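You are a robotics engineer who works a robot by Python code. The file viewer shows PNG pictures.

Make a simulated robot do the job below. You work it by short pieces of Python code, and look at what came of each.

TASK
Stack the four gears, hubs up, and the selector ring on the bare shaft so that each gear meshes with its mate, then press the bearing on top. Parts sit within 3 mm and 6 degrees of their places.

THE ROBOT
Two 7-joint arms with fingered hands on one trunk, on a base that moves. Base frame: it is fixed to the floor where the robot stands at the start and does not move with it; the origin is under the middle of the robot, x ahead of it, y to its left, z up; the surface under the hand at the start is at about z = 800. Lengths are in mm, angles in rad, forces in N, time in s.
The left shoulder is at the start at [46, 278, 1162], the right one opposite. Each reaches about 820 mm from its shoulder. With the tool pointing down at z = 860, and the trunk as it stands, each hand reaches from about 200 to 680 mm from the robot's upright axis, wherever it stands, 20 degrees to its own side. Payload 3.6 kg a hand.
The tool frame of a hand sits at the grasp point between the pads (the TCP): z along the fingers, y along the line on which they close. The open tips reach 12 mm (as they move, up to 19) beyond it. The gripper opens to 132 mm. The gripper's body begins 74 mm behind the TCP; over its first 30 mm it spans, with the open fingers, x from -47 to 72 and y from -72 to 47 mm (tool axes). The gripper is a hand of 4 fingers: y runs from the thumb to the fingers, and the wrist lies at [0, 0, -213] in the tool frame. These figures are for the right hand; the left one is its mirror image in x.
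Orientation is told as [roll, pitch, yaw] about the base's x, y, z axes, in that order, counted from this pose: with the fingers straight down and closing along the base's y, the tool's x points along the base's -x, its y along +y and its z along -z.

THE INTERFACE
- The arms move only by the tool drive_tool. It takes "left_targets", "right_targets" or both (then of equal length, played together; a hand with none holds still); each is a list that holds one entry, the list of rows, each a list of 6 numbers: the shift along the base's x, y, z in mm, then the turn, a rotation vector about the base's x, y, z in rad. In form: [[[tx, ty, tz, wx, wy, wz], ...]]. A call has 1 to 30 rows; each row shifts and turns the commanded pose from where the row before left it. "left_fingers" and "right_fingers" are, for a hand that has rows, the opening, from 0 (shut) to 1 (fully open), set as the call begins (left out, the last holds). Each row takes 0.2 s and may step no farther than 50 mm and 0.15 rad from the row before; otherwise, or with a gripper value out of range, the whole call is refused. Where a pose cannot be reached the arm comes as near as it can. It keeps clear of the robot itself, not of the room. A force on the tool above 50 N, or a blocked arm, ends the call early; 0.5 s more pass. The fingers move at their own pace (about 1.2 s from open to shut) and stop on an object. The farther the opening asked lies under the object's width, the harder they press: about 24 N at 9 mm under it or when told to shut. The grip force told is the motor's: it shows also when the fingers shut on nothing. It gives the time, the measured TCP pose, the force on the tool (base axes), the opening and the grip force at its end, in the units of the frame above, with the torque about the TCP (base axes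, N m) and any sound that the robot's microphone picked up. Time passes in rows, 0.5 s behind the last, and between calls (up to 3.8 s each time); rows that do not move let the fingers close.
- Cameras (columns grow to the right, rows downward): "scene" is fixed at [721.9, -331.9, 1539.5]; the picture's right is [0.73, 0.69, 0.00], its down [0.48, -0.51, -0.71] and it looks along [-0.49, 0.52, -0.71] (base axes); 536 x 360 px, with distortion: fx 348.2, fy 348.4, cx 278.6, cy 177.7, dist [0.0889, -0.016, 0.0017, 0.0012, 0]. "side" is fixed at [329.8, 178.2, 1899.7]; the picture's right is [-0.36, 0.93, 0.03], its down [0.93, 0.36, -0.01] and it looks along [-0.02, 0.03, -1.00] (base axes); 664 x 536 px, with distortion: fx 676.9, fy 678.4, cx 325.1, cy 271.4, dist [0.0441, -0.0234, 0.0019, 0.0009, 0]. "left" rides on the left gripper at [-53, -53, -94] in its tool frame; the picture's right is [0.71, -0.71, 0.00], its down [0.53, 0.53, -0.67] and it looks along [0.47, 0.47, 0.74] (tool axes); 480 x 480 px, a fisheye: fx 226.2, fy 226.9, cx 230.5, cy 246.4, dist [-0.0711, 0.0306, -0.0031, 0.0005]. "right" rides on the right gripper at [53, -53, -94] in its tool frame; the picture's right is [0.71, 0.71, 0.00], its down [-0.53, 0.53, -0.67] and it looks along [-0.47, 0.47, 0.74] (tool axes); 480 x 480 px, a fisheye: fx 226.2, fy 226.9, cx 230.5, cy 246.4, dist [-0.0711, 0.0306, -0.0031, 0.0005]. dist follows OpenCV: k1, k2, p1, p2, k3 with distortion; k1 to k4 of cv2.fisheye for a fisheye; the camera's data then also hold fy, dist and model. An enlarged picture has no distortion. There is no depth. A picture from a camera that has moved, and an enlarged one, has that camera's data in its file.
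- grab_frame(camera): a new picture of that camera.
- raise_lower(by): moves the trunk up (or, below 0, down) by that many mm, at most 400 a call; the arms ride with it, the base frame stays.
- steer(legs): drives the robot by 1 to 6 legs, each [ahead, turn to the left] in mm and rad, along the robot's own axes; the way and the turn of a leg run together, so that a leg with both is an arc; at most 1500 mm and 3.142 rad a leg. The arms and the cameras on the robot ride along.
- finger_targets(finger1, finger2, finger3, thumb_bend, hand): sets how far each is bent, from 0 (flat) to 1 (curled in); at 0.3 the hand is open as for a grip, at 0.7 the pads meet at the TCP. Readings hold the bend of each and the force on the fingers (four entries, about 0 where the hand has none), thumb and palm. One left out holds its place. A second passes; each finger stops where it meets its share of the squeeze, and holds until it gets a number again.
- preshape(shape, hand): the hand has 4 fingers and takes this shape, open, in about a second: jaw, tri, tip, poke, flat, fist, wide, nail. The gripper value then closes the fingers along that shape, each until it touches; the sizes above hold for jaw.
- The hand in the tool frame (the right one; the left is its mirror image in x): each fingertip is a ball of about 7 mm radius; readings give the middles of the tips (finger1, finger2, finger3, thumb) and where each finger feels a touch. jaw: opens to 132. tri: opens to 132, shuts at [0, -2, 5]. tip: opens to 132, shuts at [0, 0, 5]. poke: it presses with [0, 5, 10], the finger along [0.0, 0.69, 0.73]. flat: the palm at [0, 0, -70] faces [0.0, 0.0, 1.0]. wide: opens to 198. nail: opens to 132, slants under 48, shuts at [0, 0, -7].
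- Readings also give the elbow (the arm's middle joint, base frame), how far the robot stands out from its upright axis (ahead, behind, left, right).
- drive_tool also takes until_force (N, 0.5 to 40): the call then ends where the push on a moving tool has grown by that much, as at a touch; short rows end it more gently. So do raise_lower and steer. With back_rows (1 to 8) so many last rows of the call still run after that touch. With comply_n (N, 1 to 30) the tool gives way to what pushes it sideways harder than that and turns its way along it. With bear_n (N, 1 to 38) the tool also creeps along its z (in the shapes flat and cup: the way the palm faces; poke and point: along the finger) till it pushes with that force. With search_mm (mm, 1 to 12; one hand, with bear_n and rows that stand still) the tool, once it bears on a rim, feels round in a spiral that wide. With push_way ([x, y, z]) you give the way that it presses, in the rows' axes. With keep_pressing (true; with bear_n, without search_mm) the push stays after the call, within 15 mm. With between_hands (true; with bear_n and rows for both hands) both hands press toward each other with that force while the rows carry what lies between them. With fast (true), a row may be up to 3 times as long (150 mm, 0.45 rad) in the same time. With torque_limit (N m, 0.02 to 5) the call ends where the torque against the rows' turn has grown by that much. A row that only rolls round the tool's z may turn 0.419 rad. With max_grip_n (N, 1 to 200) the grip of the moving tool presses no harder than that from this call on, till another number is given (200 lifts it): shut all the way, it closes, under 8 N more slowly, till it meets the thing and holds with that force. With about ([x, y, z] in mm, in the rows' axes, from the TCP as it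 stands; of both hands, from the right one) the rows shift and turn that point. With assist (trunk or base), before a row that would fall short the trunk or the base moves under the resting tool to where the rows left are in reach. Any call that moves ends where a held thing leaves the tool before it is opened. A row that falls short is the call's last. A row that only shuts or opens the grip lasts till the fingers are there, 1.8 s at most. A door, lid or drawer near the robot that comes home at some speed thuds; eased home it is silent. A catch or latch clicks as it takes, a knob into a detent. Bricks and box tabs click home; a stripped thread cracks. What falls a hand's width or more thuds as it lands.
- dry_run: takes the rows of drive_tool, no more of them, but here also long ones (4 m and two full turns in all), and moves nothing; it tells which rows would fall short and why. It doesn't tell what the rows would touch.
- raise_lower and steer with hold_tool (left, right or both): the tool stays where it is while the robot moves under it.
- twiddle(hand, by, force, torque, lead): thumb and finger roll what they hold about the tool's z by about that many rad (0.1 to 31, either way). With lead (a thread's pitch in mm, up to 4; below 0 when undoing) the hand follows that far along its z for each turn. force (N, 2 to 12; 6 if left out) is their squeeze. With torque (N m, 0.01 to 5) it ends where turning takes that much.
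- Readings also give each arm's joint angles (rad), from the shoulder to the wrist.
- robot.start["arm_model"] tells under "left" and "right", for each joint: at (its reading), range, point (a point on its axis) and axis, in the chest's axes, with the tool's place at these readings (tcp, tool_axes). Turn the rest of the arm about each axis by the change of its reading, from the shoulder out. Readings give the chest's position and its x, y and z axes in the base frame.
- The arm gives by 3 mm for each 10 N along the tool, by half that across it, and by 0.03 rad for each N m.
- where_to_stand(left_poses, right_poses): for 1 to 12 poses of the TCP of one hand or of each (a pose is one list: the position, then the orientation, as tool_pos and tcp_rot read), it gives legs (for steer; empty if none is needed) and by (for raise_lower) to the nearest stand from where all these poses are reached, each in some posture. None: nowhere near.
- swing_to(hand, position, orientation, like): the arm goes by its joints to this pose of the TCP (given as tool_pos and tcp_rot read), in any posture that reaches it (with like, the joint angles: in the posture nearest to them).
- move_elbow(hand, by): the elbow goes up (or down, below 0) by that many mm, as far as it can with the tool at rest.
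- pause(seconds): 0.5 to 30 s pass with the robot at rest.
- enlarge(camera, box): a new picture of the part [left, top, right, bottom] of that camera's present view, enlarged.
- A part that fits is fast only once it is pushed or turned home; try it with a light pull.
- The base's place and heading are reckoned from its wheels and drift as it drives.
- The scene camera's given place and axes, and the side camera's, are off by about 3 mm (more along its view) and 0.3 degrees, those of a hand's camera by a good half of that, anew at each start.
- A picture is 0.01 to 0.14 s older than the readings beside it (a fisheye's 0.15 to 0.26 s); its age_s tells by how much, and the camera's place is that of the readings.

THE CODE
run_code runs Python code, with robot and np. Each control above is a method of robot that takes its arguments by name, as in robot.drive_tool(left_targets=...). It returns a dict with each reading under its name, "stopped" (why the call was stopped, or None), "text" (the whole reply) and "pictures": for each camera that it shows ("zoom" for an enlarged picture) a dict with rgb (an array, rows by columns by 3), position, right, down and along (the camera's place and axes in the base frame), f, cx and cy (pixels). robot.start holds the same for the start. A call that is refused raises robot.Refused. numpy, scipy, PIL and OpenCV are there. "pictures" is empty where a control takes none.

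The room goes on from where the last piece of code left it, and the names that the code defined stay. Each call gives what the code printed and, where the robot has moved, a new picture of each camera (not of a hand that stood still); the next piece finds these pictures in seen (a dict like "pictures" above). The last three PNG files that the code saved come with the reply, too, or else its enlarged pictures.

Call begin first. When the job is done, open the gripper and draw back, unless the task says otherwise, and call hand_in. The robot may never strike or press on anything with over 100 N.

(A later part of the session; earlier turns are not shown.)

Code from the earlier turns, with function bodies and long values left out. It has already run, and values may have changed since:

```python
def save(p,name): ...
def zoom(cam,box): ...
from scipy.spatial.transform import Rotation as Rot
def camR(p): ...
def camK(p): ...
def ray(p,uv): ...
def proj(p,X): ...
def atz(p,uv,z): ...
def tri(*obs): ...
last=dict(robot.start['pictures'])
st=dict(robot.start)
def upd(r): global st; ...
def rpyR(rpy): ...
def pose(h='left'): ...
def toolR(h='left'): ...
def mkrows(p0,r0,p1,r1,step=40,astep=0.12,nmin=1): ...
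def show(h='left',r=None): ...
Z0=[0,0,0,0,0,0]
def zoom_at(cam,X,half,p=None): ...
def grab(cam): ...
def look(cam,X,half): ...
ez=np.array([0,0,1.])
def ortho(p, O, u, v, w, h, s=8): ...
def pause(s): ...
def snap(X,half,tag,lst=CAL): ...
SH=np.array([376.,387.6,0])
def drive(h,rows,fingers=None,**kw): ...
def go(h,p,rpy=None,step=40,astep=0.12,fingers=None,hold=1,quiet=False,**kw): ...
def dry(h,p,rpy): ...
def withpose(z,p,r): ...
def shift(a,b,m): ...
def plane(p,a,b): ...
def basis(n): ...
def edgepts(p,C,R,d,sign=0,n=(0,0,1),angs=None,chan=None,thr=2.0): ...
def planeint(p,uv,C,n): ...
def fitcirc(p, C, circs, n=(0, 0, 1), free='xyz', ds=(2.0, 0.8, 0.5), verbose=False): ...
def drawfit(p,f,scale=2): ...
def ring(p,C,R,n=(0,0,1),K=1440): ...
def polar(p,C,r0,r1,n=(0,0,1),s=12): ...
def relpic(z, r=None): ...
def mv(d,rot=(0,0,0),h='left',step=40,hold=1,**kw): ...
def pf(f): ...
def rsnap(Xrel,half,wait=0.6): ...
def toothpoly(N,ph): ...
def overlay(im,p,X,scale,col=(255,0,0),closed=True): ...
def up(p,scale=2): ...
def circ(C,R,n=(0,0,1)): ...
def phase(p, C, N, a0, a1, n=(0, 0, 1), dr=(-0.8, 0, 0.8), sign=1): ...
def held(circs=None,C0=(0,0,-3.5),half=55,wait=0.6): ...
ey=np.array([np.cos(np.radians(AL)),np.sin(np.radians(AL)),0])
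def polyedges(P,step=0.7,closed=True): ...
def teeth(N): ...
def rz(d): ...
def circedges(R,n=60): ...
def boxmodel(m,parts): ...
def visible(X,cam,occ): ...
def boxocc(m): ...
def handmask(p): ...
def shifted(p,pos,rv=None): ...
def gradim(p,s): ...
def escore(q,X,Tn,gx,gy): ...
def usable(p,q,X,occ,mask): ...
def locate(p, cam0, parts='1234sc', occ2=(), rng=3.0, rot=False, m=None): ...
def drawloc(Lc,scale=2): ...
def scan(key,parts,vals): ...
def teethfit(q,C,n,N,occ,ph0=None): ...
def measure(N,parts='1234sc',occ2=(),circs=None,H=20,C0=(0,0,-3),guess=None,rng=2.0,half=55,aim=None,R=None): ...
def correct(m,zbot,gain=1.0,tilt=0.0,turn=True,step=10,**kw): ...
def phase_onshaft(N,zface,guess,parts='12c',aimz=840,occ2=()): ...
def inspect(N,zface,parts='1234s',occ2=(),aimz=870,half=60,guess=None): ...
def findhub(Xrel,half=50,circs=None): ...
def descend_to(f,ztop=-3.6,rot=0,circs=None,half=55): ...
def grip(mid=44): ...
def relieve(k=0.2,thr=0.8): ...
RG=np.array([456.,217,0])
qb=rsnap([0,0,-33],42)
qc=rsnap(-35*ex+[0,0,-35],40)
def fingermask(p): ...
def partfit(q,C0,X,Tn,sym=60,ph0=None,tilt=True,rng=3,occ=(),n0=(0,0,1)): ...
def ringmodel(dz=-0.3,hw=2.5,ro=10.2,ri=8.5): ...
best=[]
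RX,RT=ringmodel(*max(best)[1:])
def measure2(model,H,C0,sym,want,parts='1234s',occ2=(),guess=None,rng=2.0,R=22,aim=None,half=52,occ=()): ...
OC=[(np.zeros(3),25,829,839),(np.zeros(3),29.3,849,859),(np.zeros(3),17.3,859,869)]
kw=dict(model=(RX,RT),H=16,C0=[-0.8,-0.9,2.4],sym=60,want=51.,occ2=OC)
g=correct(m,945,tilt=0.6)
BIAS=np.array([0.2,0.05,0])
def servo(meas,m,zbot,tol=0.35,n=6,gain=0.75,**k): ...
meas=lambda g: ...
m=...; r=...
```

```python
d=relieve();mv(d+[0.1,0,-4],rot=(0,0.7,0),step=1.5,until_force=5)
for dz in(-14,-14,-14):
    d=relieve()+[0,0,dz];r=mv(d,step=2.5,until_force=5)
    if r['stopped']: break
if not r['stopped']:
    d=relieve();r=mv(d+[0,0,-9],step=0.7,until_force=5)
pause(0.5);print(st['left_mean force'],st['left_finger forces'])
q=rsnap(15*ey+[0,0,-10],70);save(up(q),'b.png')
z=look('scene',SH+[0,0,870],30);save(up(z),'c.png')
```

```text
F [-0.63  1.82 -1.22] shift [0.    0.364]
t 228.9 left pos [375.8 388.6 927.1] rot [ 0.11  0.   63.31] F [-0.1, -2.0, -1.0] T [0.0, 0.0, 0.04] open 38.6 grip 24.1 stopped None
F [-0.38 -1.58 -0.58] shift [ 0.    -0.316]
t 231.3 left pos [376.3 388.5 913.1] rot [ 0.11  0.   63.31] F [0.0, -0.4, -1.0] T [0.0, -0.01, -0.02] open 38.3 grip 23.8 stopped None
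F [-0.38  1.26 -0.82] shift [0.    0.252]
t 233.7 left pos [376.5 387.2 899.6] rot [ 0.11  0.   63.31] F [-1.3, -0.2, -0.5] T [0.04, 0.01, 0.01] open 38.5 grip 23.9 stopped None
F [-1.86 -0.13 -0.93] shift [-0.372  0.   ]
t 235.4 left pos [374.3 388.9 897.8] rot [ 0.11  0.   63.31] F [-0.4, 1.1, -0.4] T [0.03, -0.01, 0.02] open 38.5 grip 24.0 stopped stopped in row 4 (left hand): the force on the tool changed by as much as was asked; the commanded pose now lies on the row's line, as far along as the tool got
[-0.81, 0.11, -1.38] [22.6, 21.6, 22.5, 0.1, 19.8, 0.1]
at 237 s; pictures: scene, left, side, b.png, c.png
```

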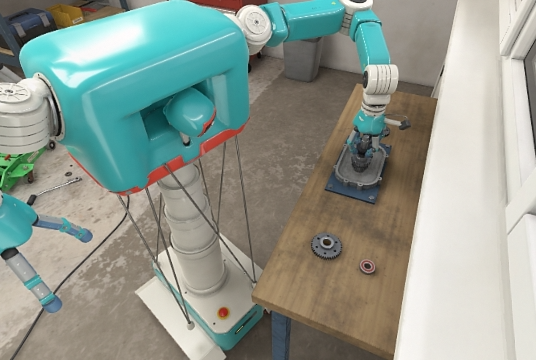

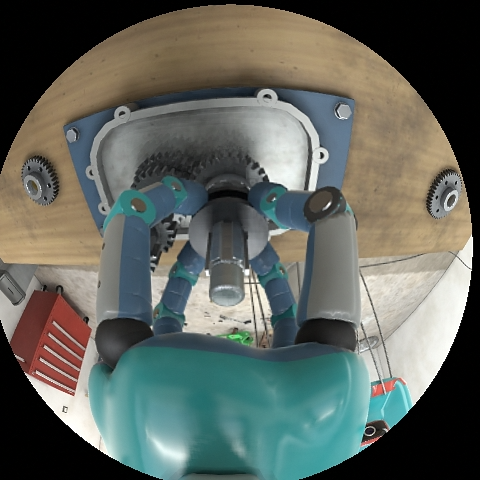

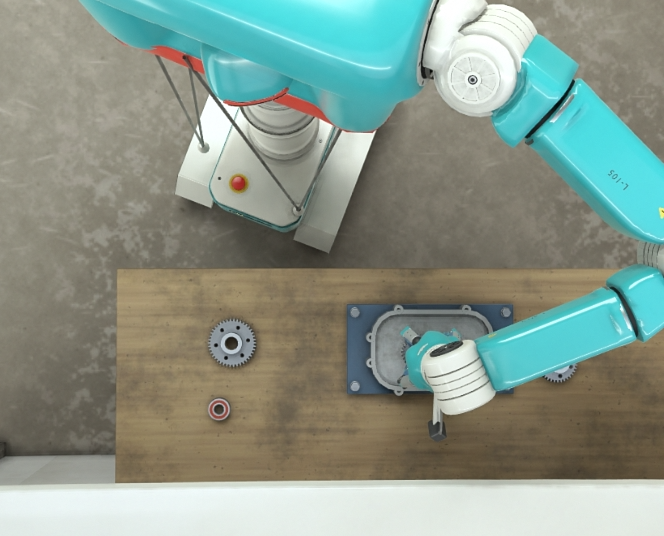

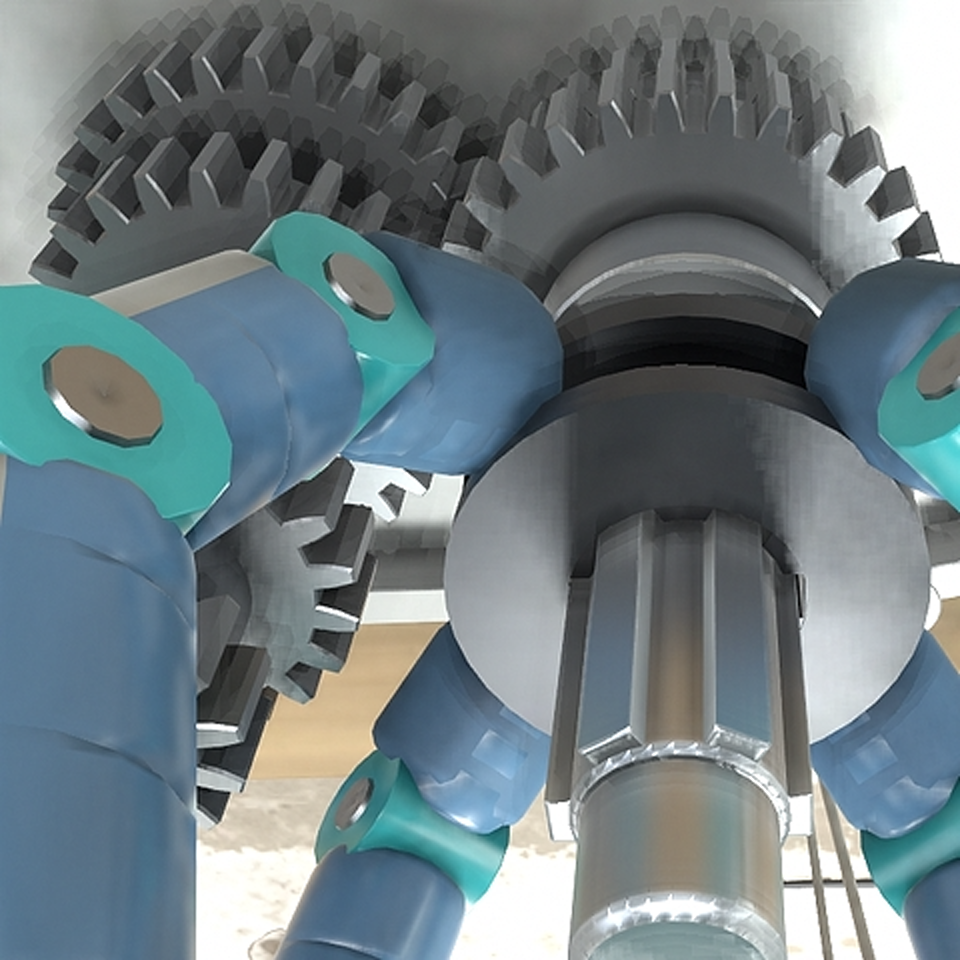

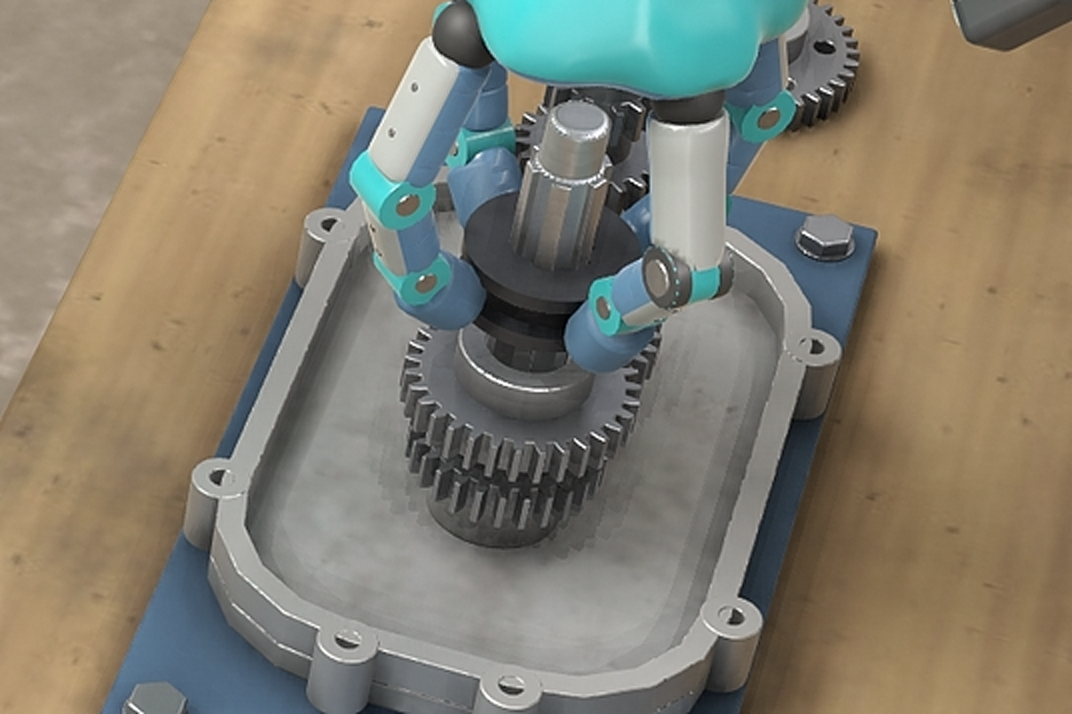

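```python
print(st['chest position'],st['left_joint angles'])
for dz in(-7,-7,-7):
    d=relieve();r=mv(d+[0,0,dz],step=0.8,until_force=5)
    if r['stopped']: break
pause(0.5);print(st['left_mean force'],st['left_finger forces'],st['chest position'])
q=rsnap(15*ey+[0,0,-10],70);save(up(q),'b.png')
z=look('scene',SH+[0,0,870],30);save(up(z),'c.png')
```

```text
[5.9, 0.2, 1156.9] [0.812, 1.464, -0.918, 2.073, -1.653, 1.417, 0.335]
F [-0.65  0.42 -0.8 ] shift [0. 0.]
t 239.6 left pos [375.4 388.4 891.7] rot [ 0.11  0.   63.31] F [-0.7, 1.8, -1.2] T [0.01, 0.01, 0.0] open 38.4 grip 24.3 stopped None
F [-0.49  2.01 -0.47] shift [0.    0.402]
t 242.6 left pos [375.6 387.6 883.6] rot [ 0.11  0.   63.31] F [0.2, -0.3, -0.9] T [-0.01, -0.01, -0.01] open 38.6 grip 23.7 stopped None
F [-0.03 -0.07 -1.21] shift [0. 0.]
t 244.7 left pos [375.2 388.6 881.4] rot [ 0.11  0.   63.31] F [-2.2, 0.1, 2.7] T [-0.01, -0.02, 0.0] open 38.4 grip 24.3 stopped stopped in row 5 (left hand): the force on the tool changed by as much as was asked; the commanded pose now lies on the row's line, as far along as the tool got
[-0.87, 0.33, 2.34] [22.5, 21.7, 22.8, 0.0, 19.9, 0.0] [5.6, -0.0, 1156.9]
at 246 s; pictures: scene, left, side, b.png, c.png
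```

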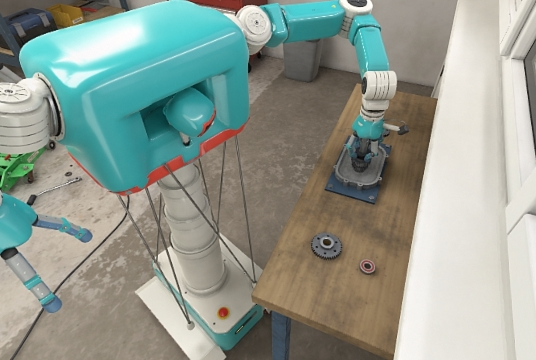

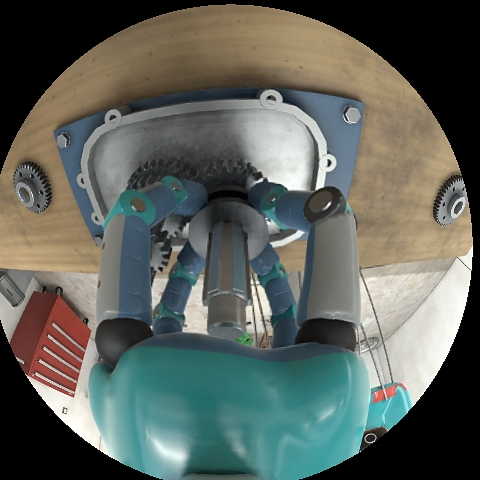

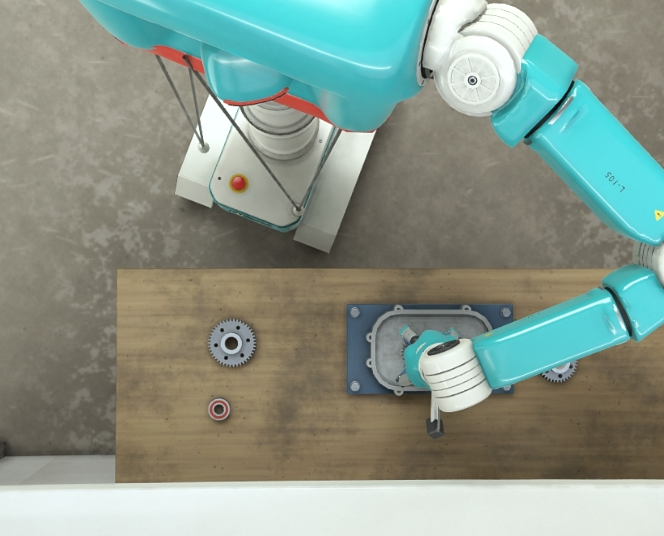

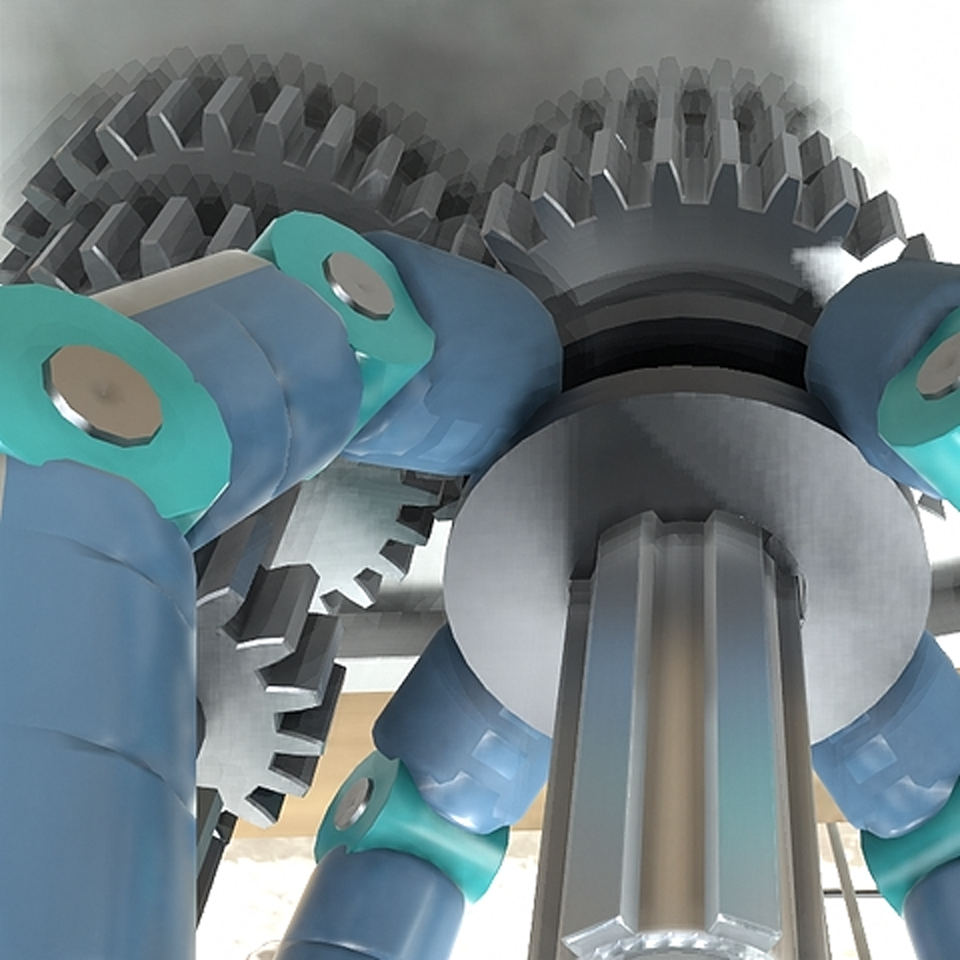

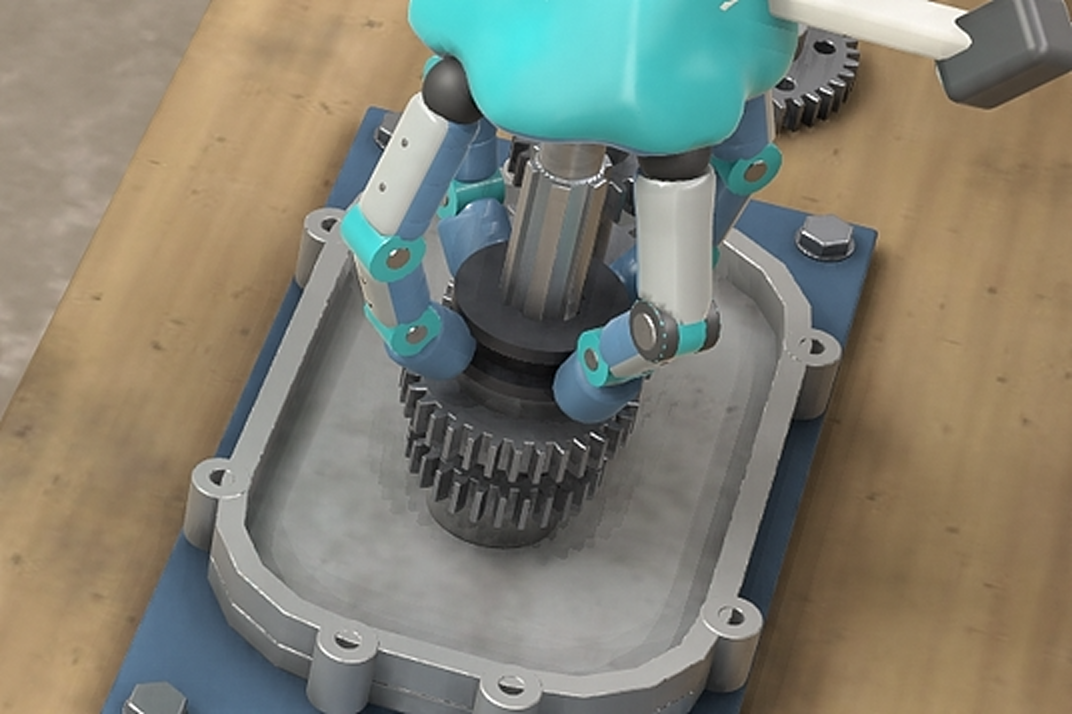

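```python
drive('left',[Z0]*4,fingers=52/132);print(st['left_finger forces'])
mv([0,0,100],step=5,until_force=5)
drive('left',[Z0]*4,fingers=100/132)
OC+= [(np.zeros(3),21.3,869,885)]
pause(0.6);p=relpic(grab('left'));guess=np.array(st['left_tool_pos'])-SH
q2=relpic(zoom_at('left',np.r_[18*ey[:2],880]-guess,60,p=p))
Lc=locate(q2,guess+q2['position'],parts='1234s',occ2=OC,rng=2.8,rot=True)
im=drawloc(Lc,2);overlay(im,Lc['q'],circ([0,0,885],21),2,(0,255,0));save(im,'a.png')
f=fitcirc(Lc['q'],[0,0,885],[dict(R=20.95,angs=np.arange(-130,170,4))],free='xyz',ds=(1,.6));pf(f)
G3=np.array([313.,609,0])
go('left',SH+[0,0,1000],(0,0,66))
print(dry('left',G3+[0,0,850],(0,0,66)))
go('left',G3+[0,0,1000],(0,0,66),fingers=80/132)
go('left',G3+[0,0,850],(0,0,66),step=25)
q,f=findhub([0,0,-30],56)
ph,a,b=teethfit(q,f['C']-[0,0,10],ez,36,[(f['C'],17.3,f['C'][2]-9,f['C'][2])]);print(ph,a,b)
im=drawfit(q,f,2);save(overlay(im,q,f['C']-[0,0,10]+toothpoly(36,ph),2,(0,255,0)),'b.png')
```

```text
[0.0, 0.0, 0.1, 0.0, 0.1, 0.0]
t 251.9 left pos [374.8 389.  981.8] rot [ 0.11 -0.11 63.31] F [0.1, -0.5, 0.0] T [0.02, 0.02, 0.02] open 52.7 grip 0.1 stopped None
{'C': array([  0.783,  -0.094, 885.348]), 'n': array([0., 0., 1.]), 'R': array([20.95]), 'pts': '', 'inl': np.float64(0.797), 'npts': np.int64(74), 'med': np.float64(0.041)}
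t 255.1 left pos [377.2 388.2 998.8] rot [ 0.23  0.23 65.89] F [-0.1, -0.1, -0.2] T [-0.01, 0.05, -0.01] open 98.7 grip 0.0 stopped None
every row is in reach
t 257.4 left pos [312.4 607.3 997.3] rot [ 0.23  0.23 65.89] F [0.2, 0.1, 0.3] T [-0.03, 0.02, -0.04] open 79.6 grip 0.0 stopped None
t 259.2 left pos [314.2 607.4 849.8] rot [ 0.23  0.23 65.89] F [0.4, -1.2, 0.4] T [-0.04, -0.03, 0.02] open 80.0 grip 0.1 stopped None
hub rel [ -0.38   1.96 -29.56] inl 0.97 180 abs [313.9 609.4 820.3]
1.6 0.3668147297787866 0.15041444480337868
at 260 s; pictures: scene, left, side, a.png, b.png
```

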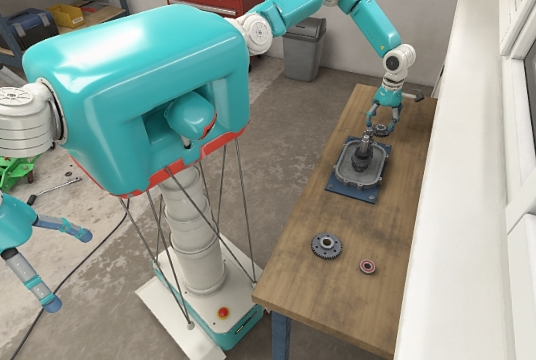

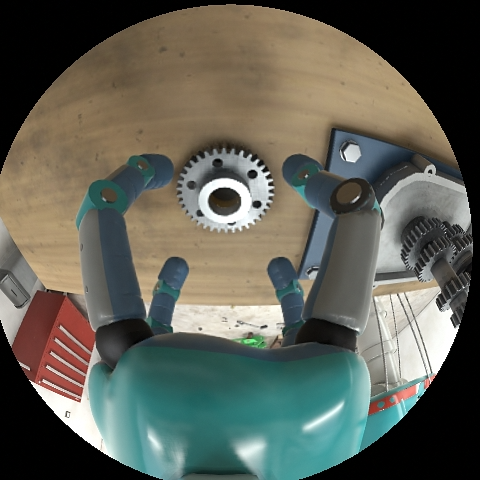

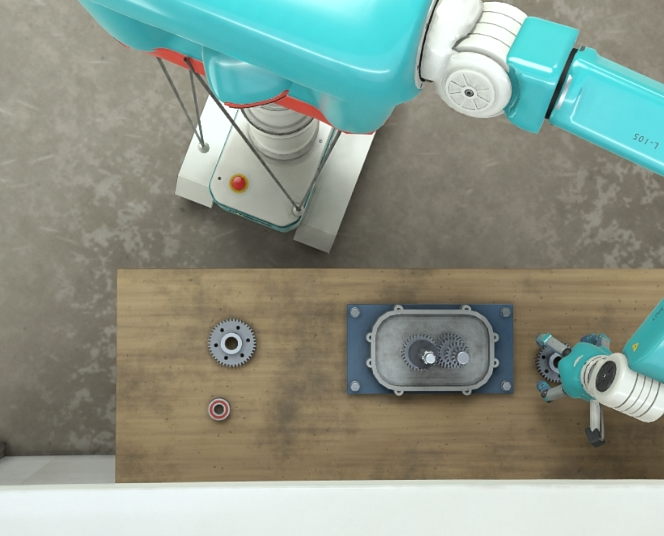

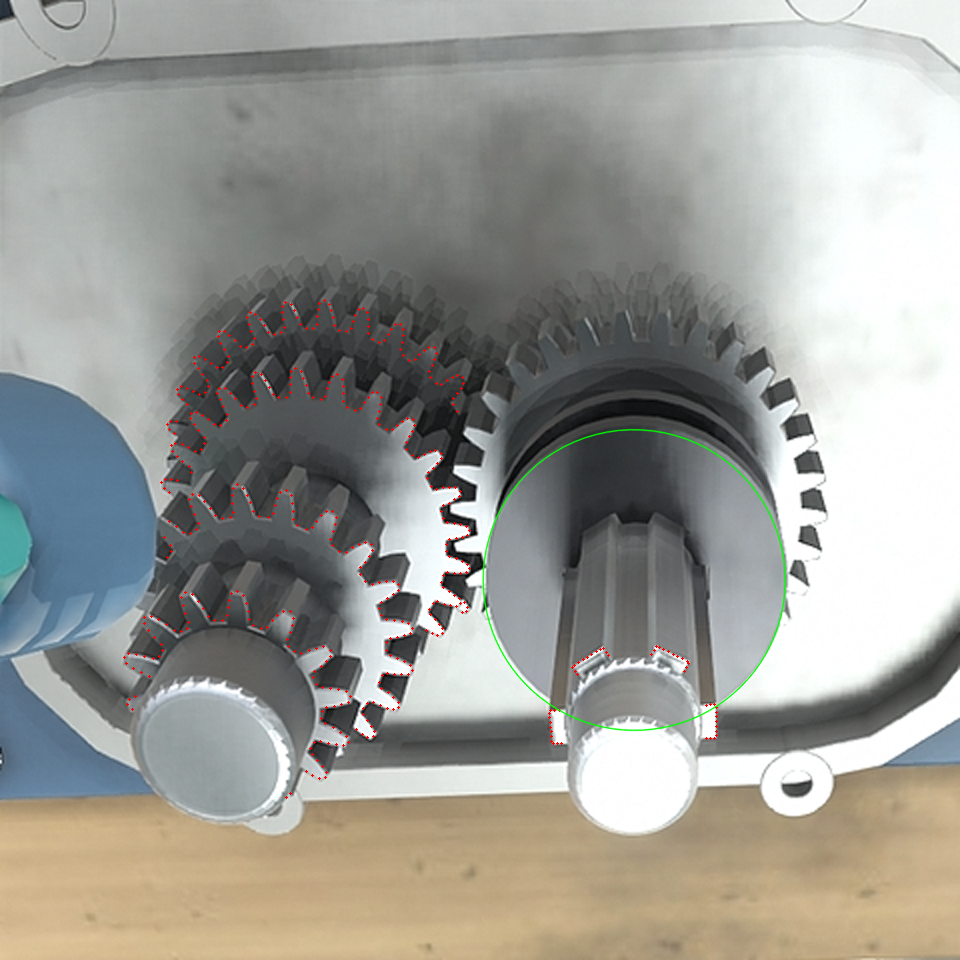

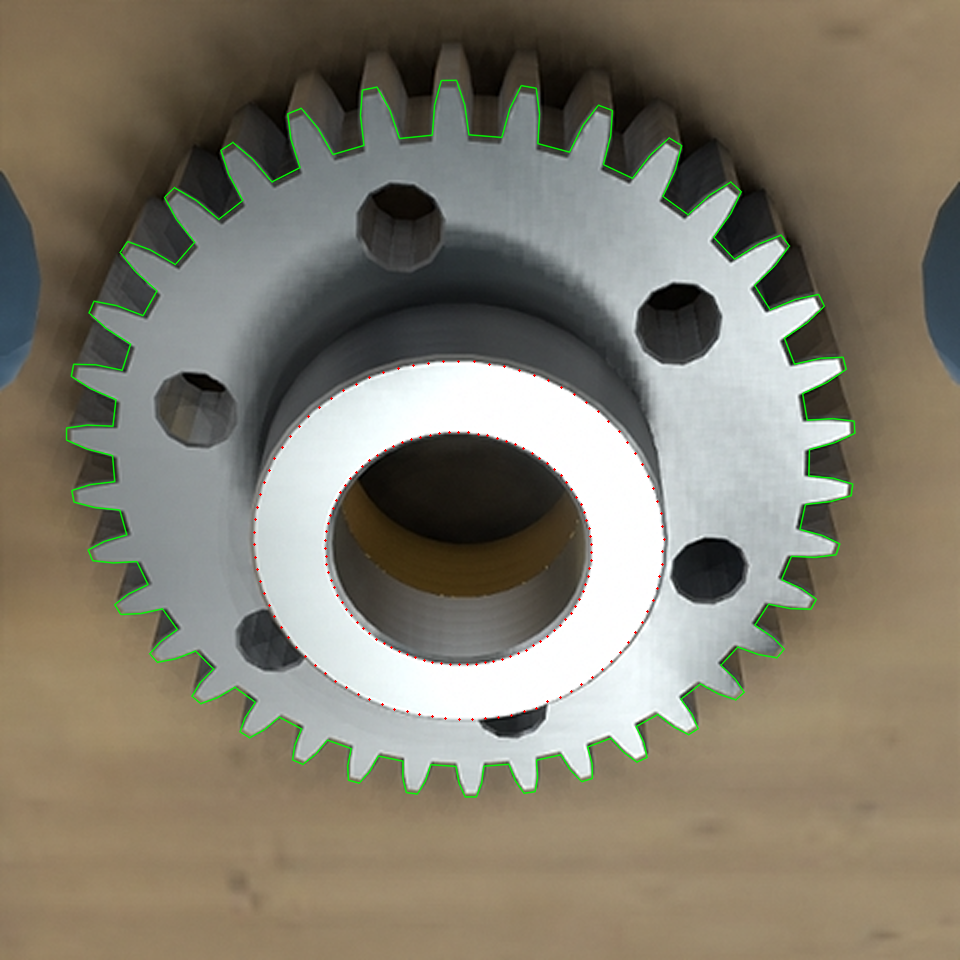

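```python
q,f=descend_to(f,rot=2.0,ztop=-3.7,half=62)
save(drawfit(q,f,2),'a.png')
if np.linalg.norm(f['C'][:2])<2 and abs(f['C'][2]+3.6)<1.2 and f['inl']>0.6:
    grip()
    mv([0,0,24],step=8)
    q,f,f2=held(half=66);print(st['left_mean force'],st['left_finger forces'])
    save(drawfit(q,f2,2),'a.png')
```

```text
t 261.2 left pos [313.  610.2 826. ] rot [ 0.63  0.23 68.12] F [0.0, 0.1, 0.3] T [0.0, 0.0, 0.02] open 80.0 grip 0.0 stopped None
hub rel [-0.69 -1.48 -7.35] inl 0.94 180 abs [312.6 608.6 818.9]
t 262.7 left pos [312.8 608.7 824.4] rot [ 0.52  0.23 68.12] F [-0.5, 0.4, 0.0] T [0.04, 0.0, -0.02] open 80.0 grip 0.1 stopped None
hub rel [-0.16  0.17 -4.55] inl 0.91 180 abs [312.6 609.  819.9]
[0.1, 0.1, 0.0, 0.0, 0.0, 0.0] [-0.25, 0.07, 0.03]
t 267.8 left pos [312.9 609.9 822.5] rot [ 0.52  0.23 68.12] F [0.7, -0.4, 0.1] T [0.0, -0.02, 0.03] open 30.0 grip 20.1 stopped None
[17.7, 18.1, 17.3, 0.0, 19.0, 0.0] [[-17.0, -0.1, 5.0], [0.6, 16.2, 4.4], [15.7, 0.8, 4.7], [0.0, -16.6, 4.4]] [-0.11, -0.07, 0.09]
t 269.0 left pos [311.5 608.8 848. ] rot [ 0.52  0.23 68.01] F [0.1, -0.1, -2.2] T [-0.03, -0.04, 0.03] open 30.6 grip 24.3 stopped None
held C [-0.282 -0.525 -3.41 ] inl 0.85 | free n: C [-0.17  -0.483 -3.249] n [-0.004 -0.001  1.   ] | in tool [ 0.506 -0.038  3.25 ] tool z [-0.005  0.    -1.   ]
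[0.01, -0.31, -2.19] [20.5, 21.3, 20.3, 0.0, 22.7, 0.0]
at 270 s; pictures: scene, left, side, a.png
```

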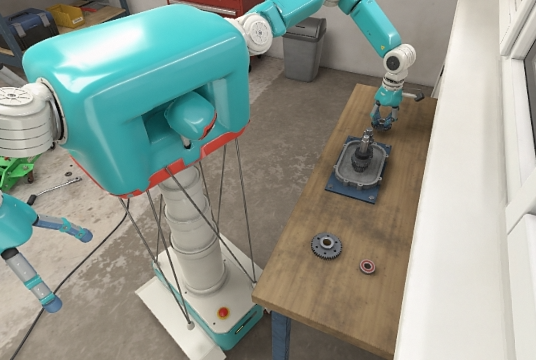

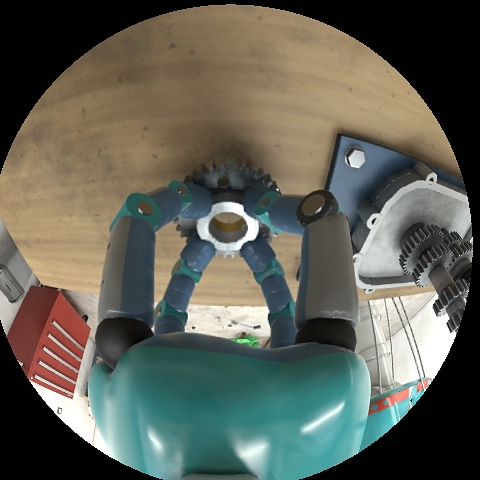

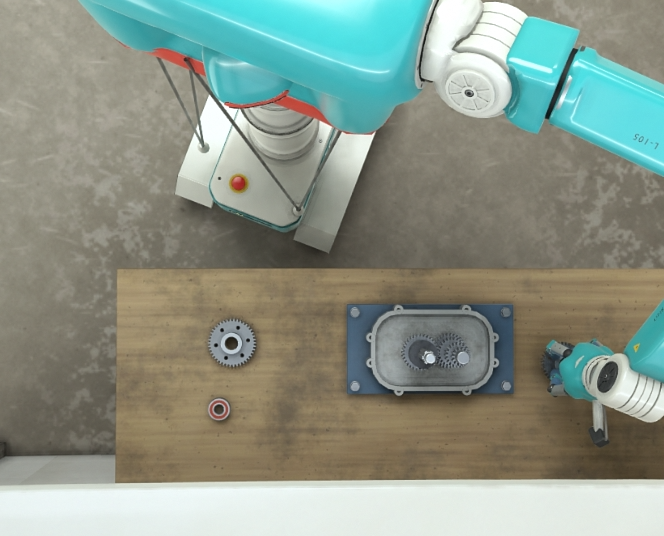

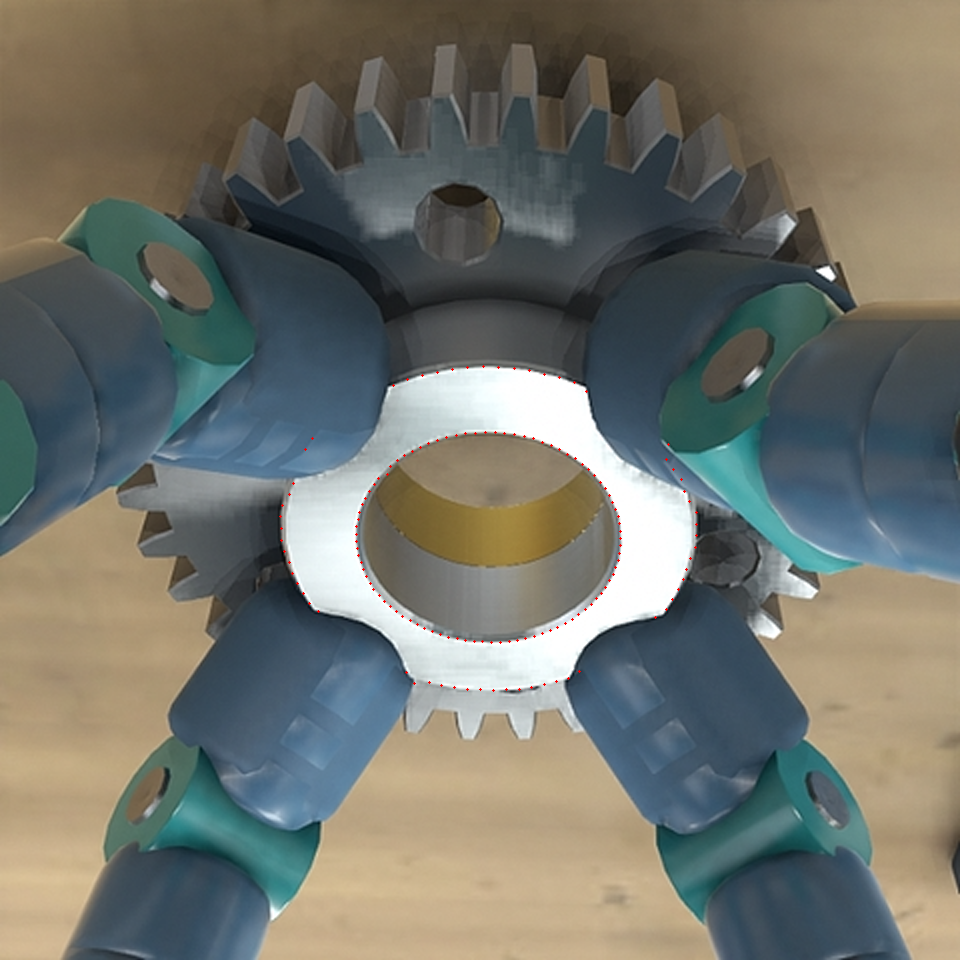

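```python
go('left',G3+[0,0,1005],None,step=30)
go('left',SH+[0,0,1005],(0,0,65.5),step=30)
kw=dict(parts='1234',occ2=OC,C0=(0,0,-3.3))
m=measure(36,rng=2.8,**kw)
g=correct(m,945,tilt=0.6)
meas=lambda g:measure(36,guess=g,**kw)
m=meas(g)
BIAS=np.array([0.35,0.1,0])
if m['Lc']['score']>0.28 and np.linalg.norm(m['bot'][:2])<2.5:
    m=servo(meas,m,927,until_force=4,tol=0.45)
```

```text
t 271.4 left pos [ 315.4  609.  1005. ] rot [ 0.52  0.23 68.01] F [-0.7, -0.2, -2.3] T [0.01, -0.02, -0.02] open 30.6 grip 24.0 stopped None
t 273.5 left pos [ 376.4  387.9 1005.2] rot [ 0.4   0.11 65.78] F [0.4, -0.2, -1.9] T [0.01, 0.02, 0.0] open 30.3 grip 23.9 stopped None
top [   1.39   -0.44 1003.26] bot [  1.45  -0.55 983.26] tilt(deg) [-0.2  0.3] inhand [-0.27 -0.5  -3.55] inl 0.82 | loc score 0.352 n=464 rv [-0.12 -0.11  0.36] | turn needed -0.16 (0.30/0.15)
t 276.3 left pos [376.1 389.1 964.3] rot [ 0.23  0.17 65.83] F [-0.1, -0.4, -3.2] T [-0.03, 0.0, 0.04] open 30.3 grip 23.3 stopped None
top [  0.68   0.32 962.23] bot [  0.73   0.25 942.23] tilt(deg) [-0.17  0.2 ] inhand [-0.2  -0.53 -3.48] inl 0.82 | loc score 0.314 n=391 rv [-0.05 -0.02  0.46] | turn needed -0.16 (0.29/0.14)
top [ -0.52  -0.45 947.07] bot [  0.67  -0.86 927.11] tilt(deg) [-3.41  1.17] inhand [ 0.09 -0.43 -3.63] inl 0.53 | loc score 0.295 n=348 rv [ 0.03 -0.31  0.21] | turn needed -1.21 (0.19/0.14)
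   F [-0.08, 0.06, -2.67] None
top [  0.25   0.23 947.13] bot [  0.22   0.19 927.13] tilt(deg) [0.09 0.11] inhand [-0.09 -0.55 -3.4 ] inl 0.77 | loc score 0.295 n=355 rv [ 0.03 -0.12  0.34] | turn needed 1.26 (0.29/0.15)
   F [0.28, -0.27, -2.33] None
top [  0.16   0.4  946.82] bot [  0.11   0.36 926.82] tilt(deg) [0.14 0.11] inhand [-0.18 -0.56 -3.54] inl 0.80 | loc score 0.295 n=351 rv [ 0.12 -0.15  0.3 ] | turn needed 0.30 (0.30/0.15)
   F [-0.14, 0.14, -2.25] None
at 282 s; pictures: scene, left, side, a.png
```

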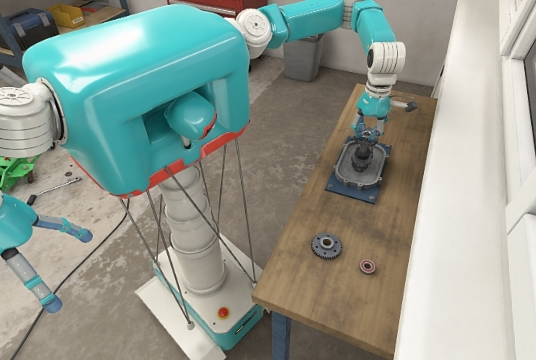

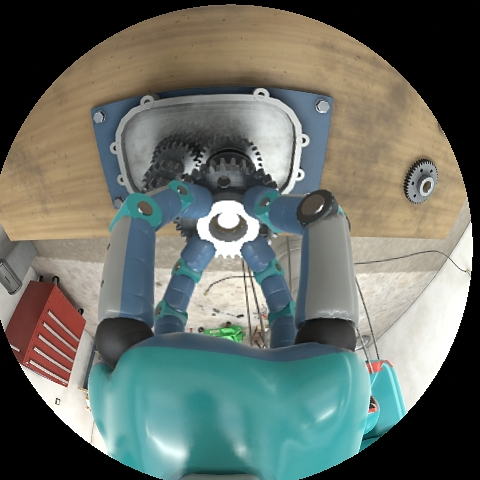

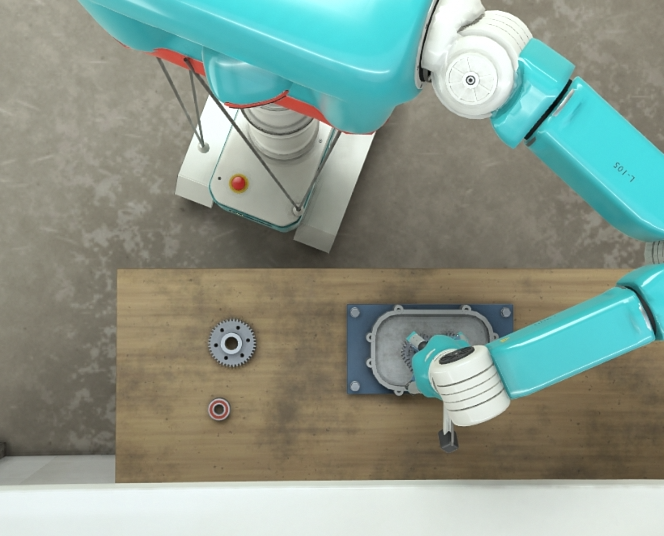

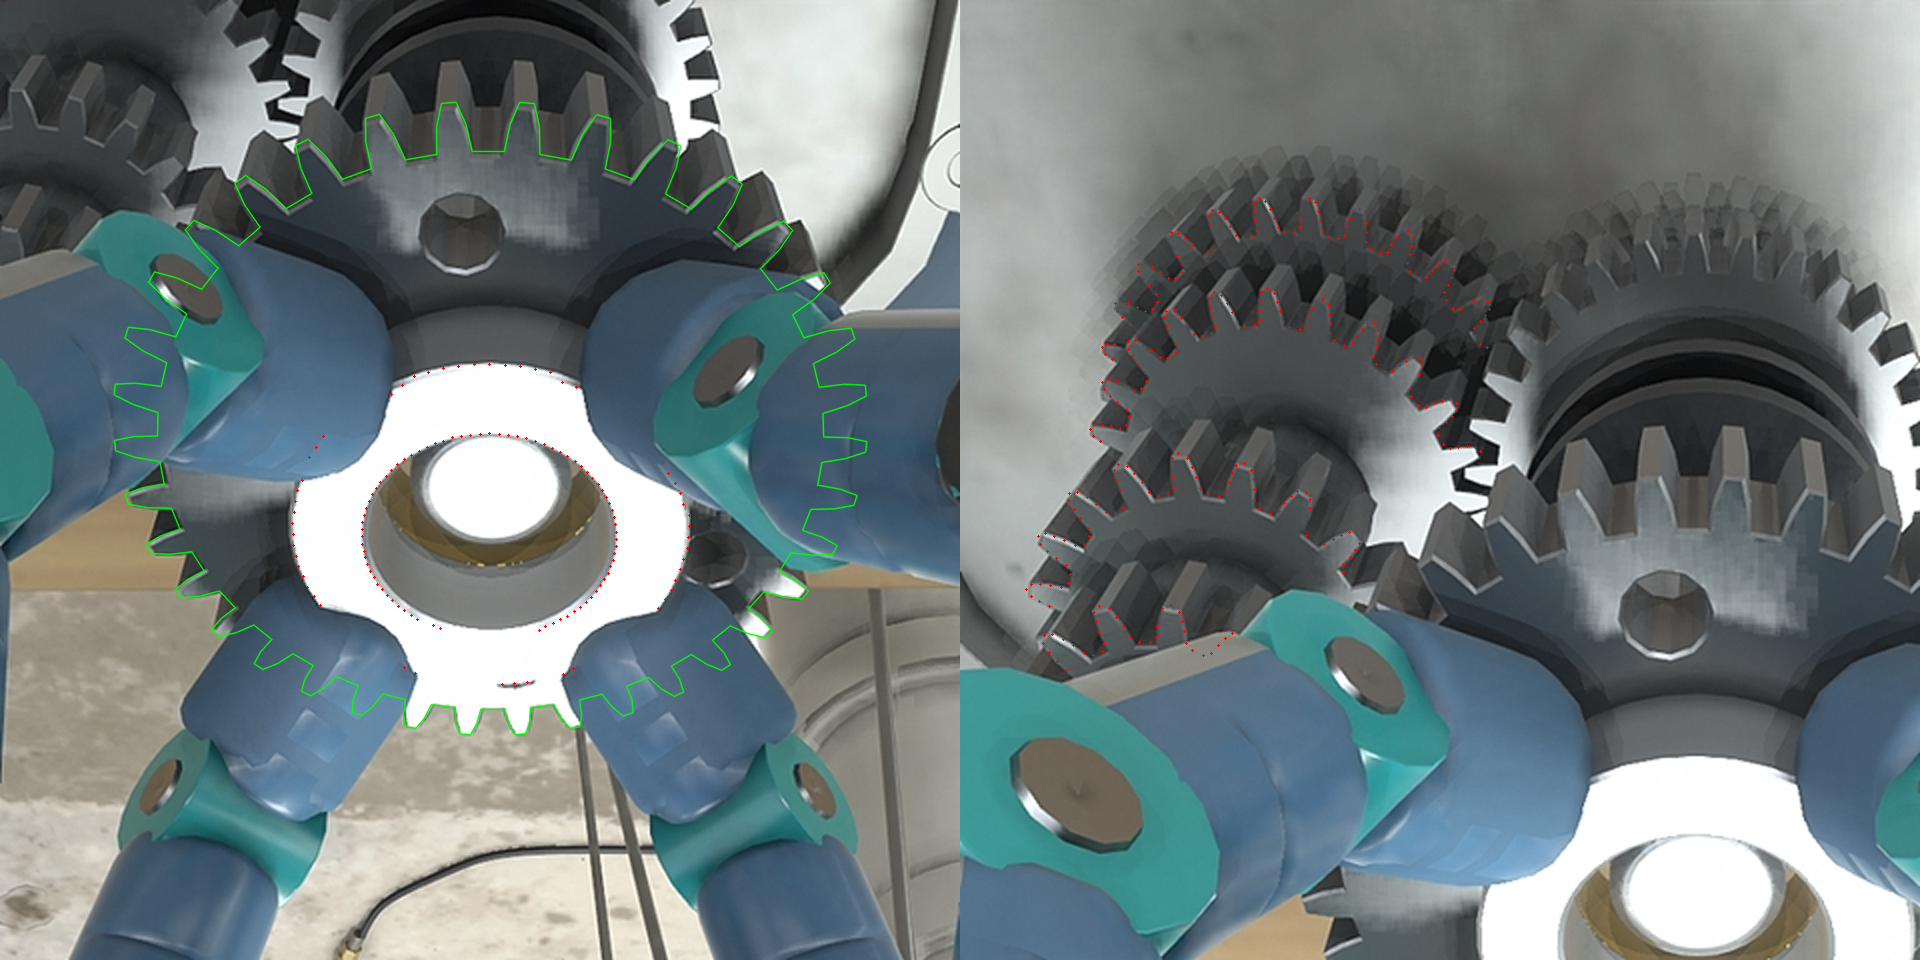

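```python
r=mv([0.1,-0.1,-8],rot=(0,0,0.4),step=0.8,until_force=4)
if not r['stopped']:
    for dz in(-10,-10):
        d=relieve();r=mv(d+[0,0,dz],step=1.5,until_force=5)
        if r['stopped']: break
relieve()
zb=926.8-28
d=phase_onshaft(36,zb+10,np.array([0.4,0.6,zb+23.5]),parts='123',aimz=885,occ2=OC)
```

```text
t 285.3 left pos [376.  386.9 942. ] rot [ 0.46 -0.11 65.6 ] F [0.6, 1.3, -1.6] T [0.01, 0.02, -0.03] open 30.7 grip 23.5 stopped None
F [-0.17  0.29 -2.04] shift [0. 0.]
t 287.9 left pos [375.8 386.7 932.6] rot [ 0.46 -0.11 65.6 ] F [-2.1, 1.1, -1.4] T [-0.02, 0.01, -0.02] open 30.5 grip 24.5 stopped None
F [-1.38  0.42 -2.53] shift [-0.276  0.   ]
t 290.5 left pos [375.3 388.2 923.3] rot [ 0.46 -0.11 65.6 ] F [-0.9, -0.5, -2.4] T [-0.02, 0.0, 0.03] open 30.4 grip 23.6 stopped None
F [-0.74 -1.11 -2.69] shift [ 0.    -0.222]
face z 910.3 turn needed -0.70 score 0.23/0.17 loc 0.298 [-0.239 -0.229 -0.532] tcp [ -1.312   1.083 922.169]
at 292 s; pictures: scene, left, side, a.png
```

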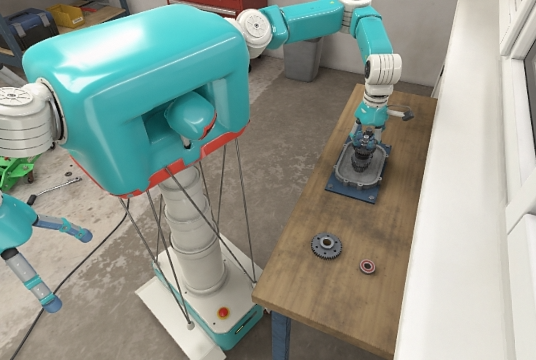

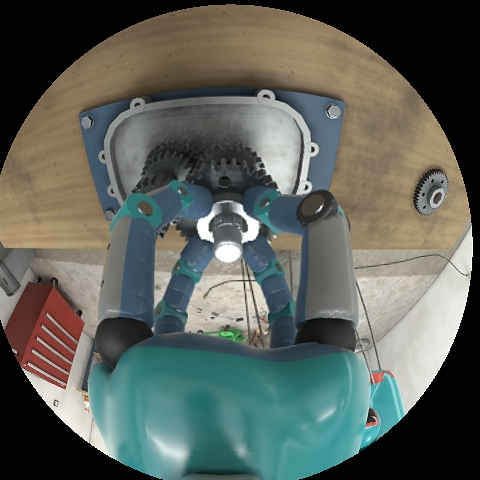

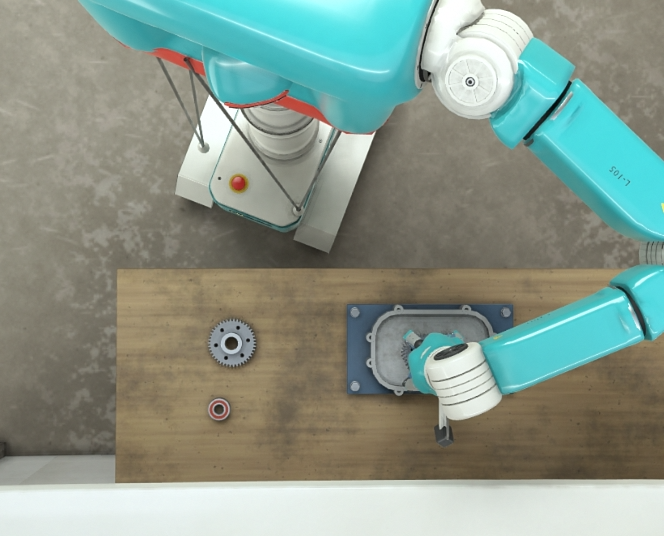

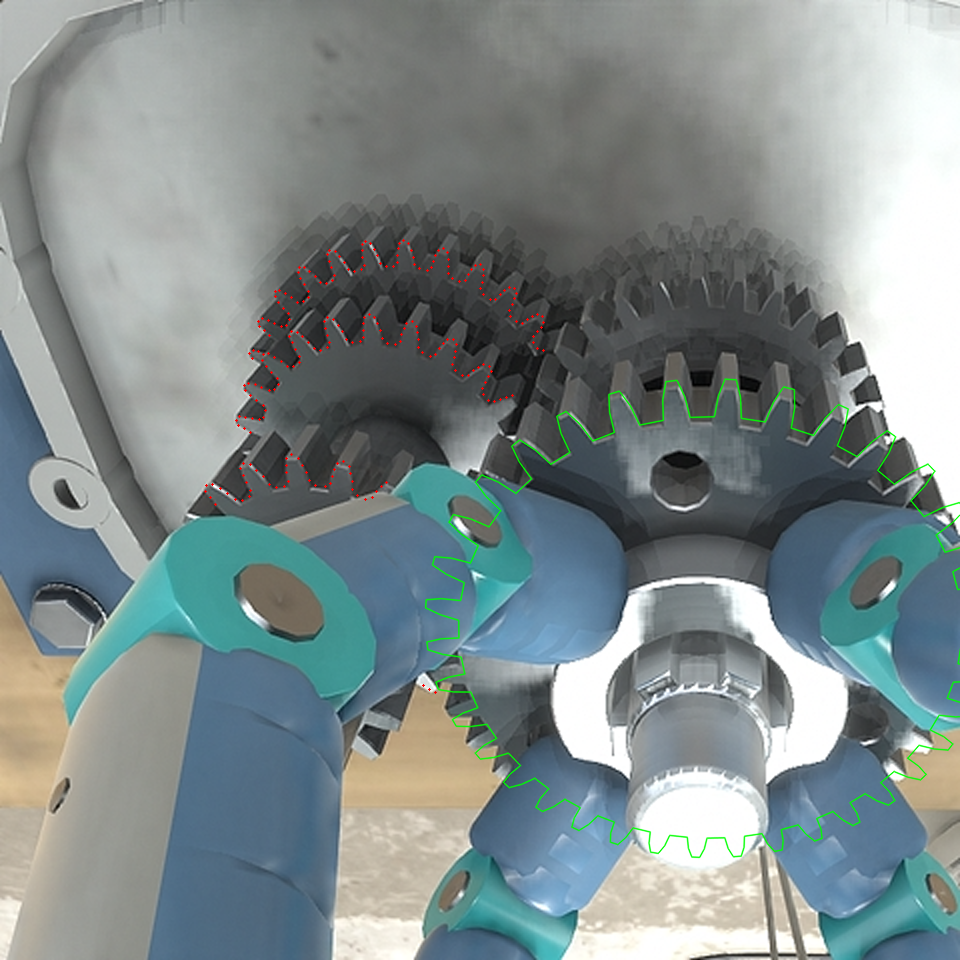

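```python
d=relieve()
r=drive('left',[[d[0]/4,d[1]/4,-0.8,0,0,0]]*4+[[0,0,-0.8,0,0,0]]*18,until_force=5);show();print(st['left_finger forces'])
pause(0.5);print(st['left_mean force'])
q=rsnap(15*ey+[0,0,-15],70);save(up(q),'b.png')
z=look('scene',SH+[0,0,885],30);save(up(z),'c.png')
```

```text
F [-1.22 -0.83 -2.14] shift [-0.244 -0.166]
t 297.1 left pos [373.9 389.  908.4] rot [ 0.46 -0.17 65.72] F [-0.7, 0.7, 1.7] T [0.02, -0.01, 0.02] open 30.8 grip 24.4 stopped None
[21.2, 22.8, 20.9, 0.0, 23.5, 0.0]
[-1.44, 0.46, 1.6]
at 298 s; pictures: scene, left, side, b.png, c.png
```

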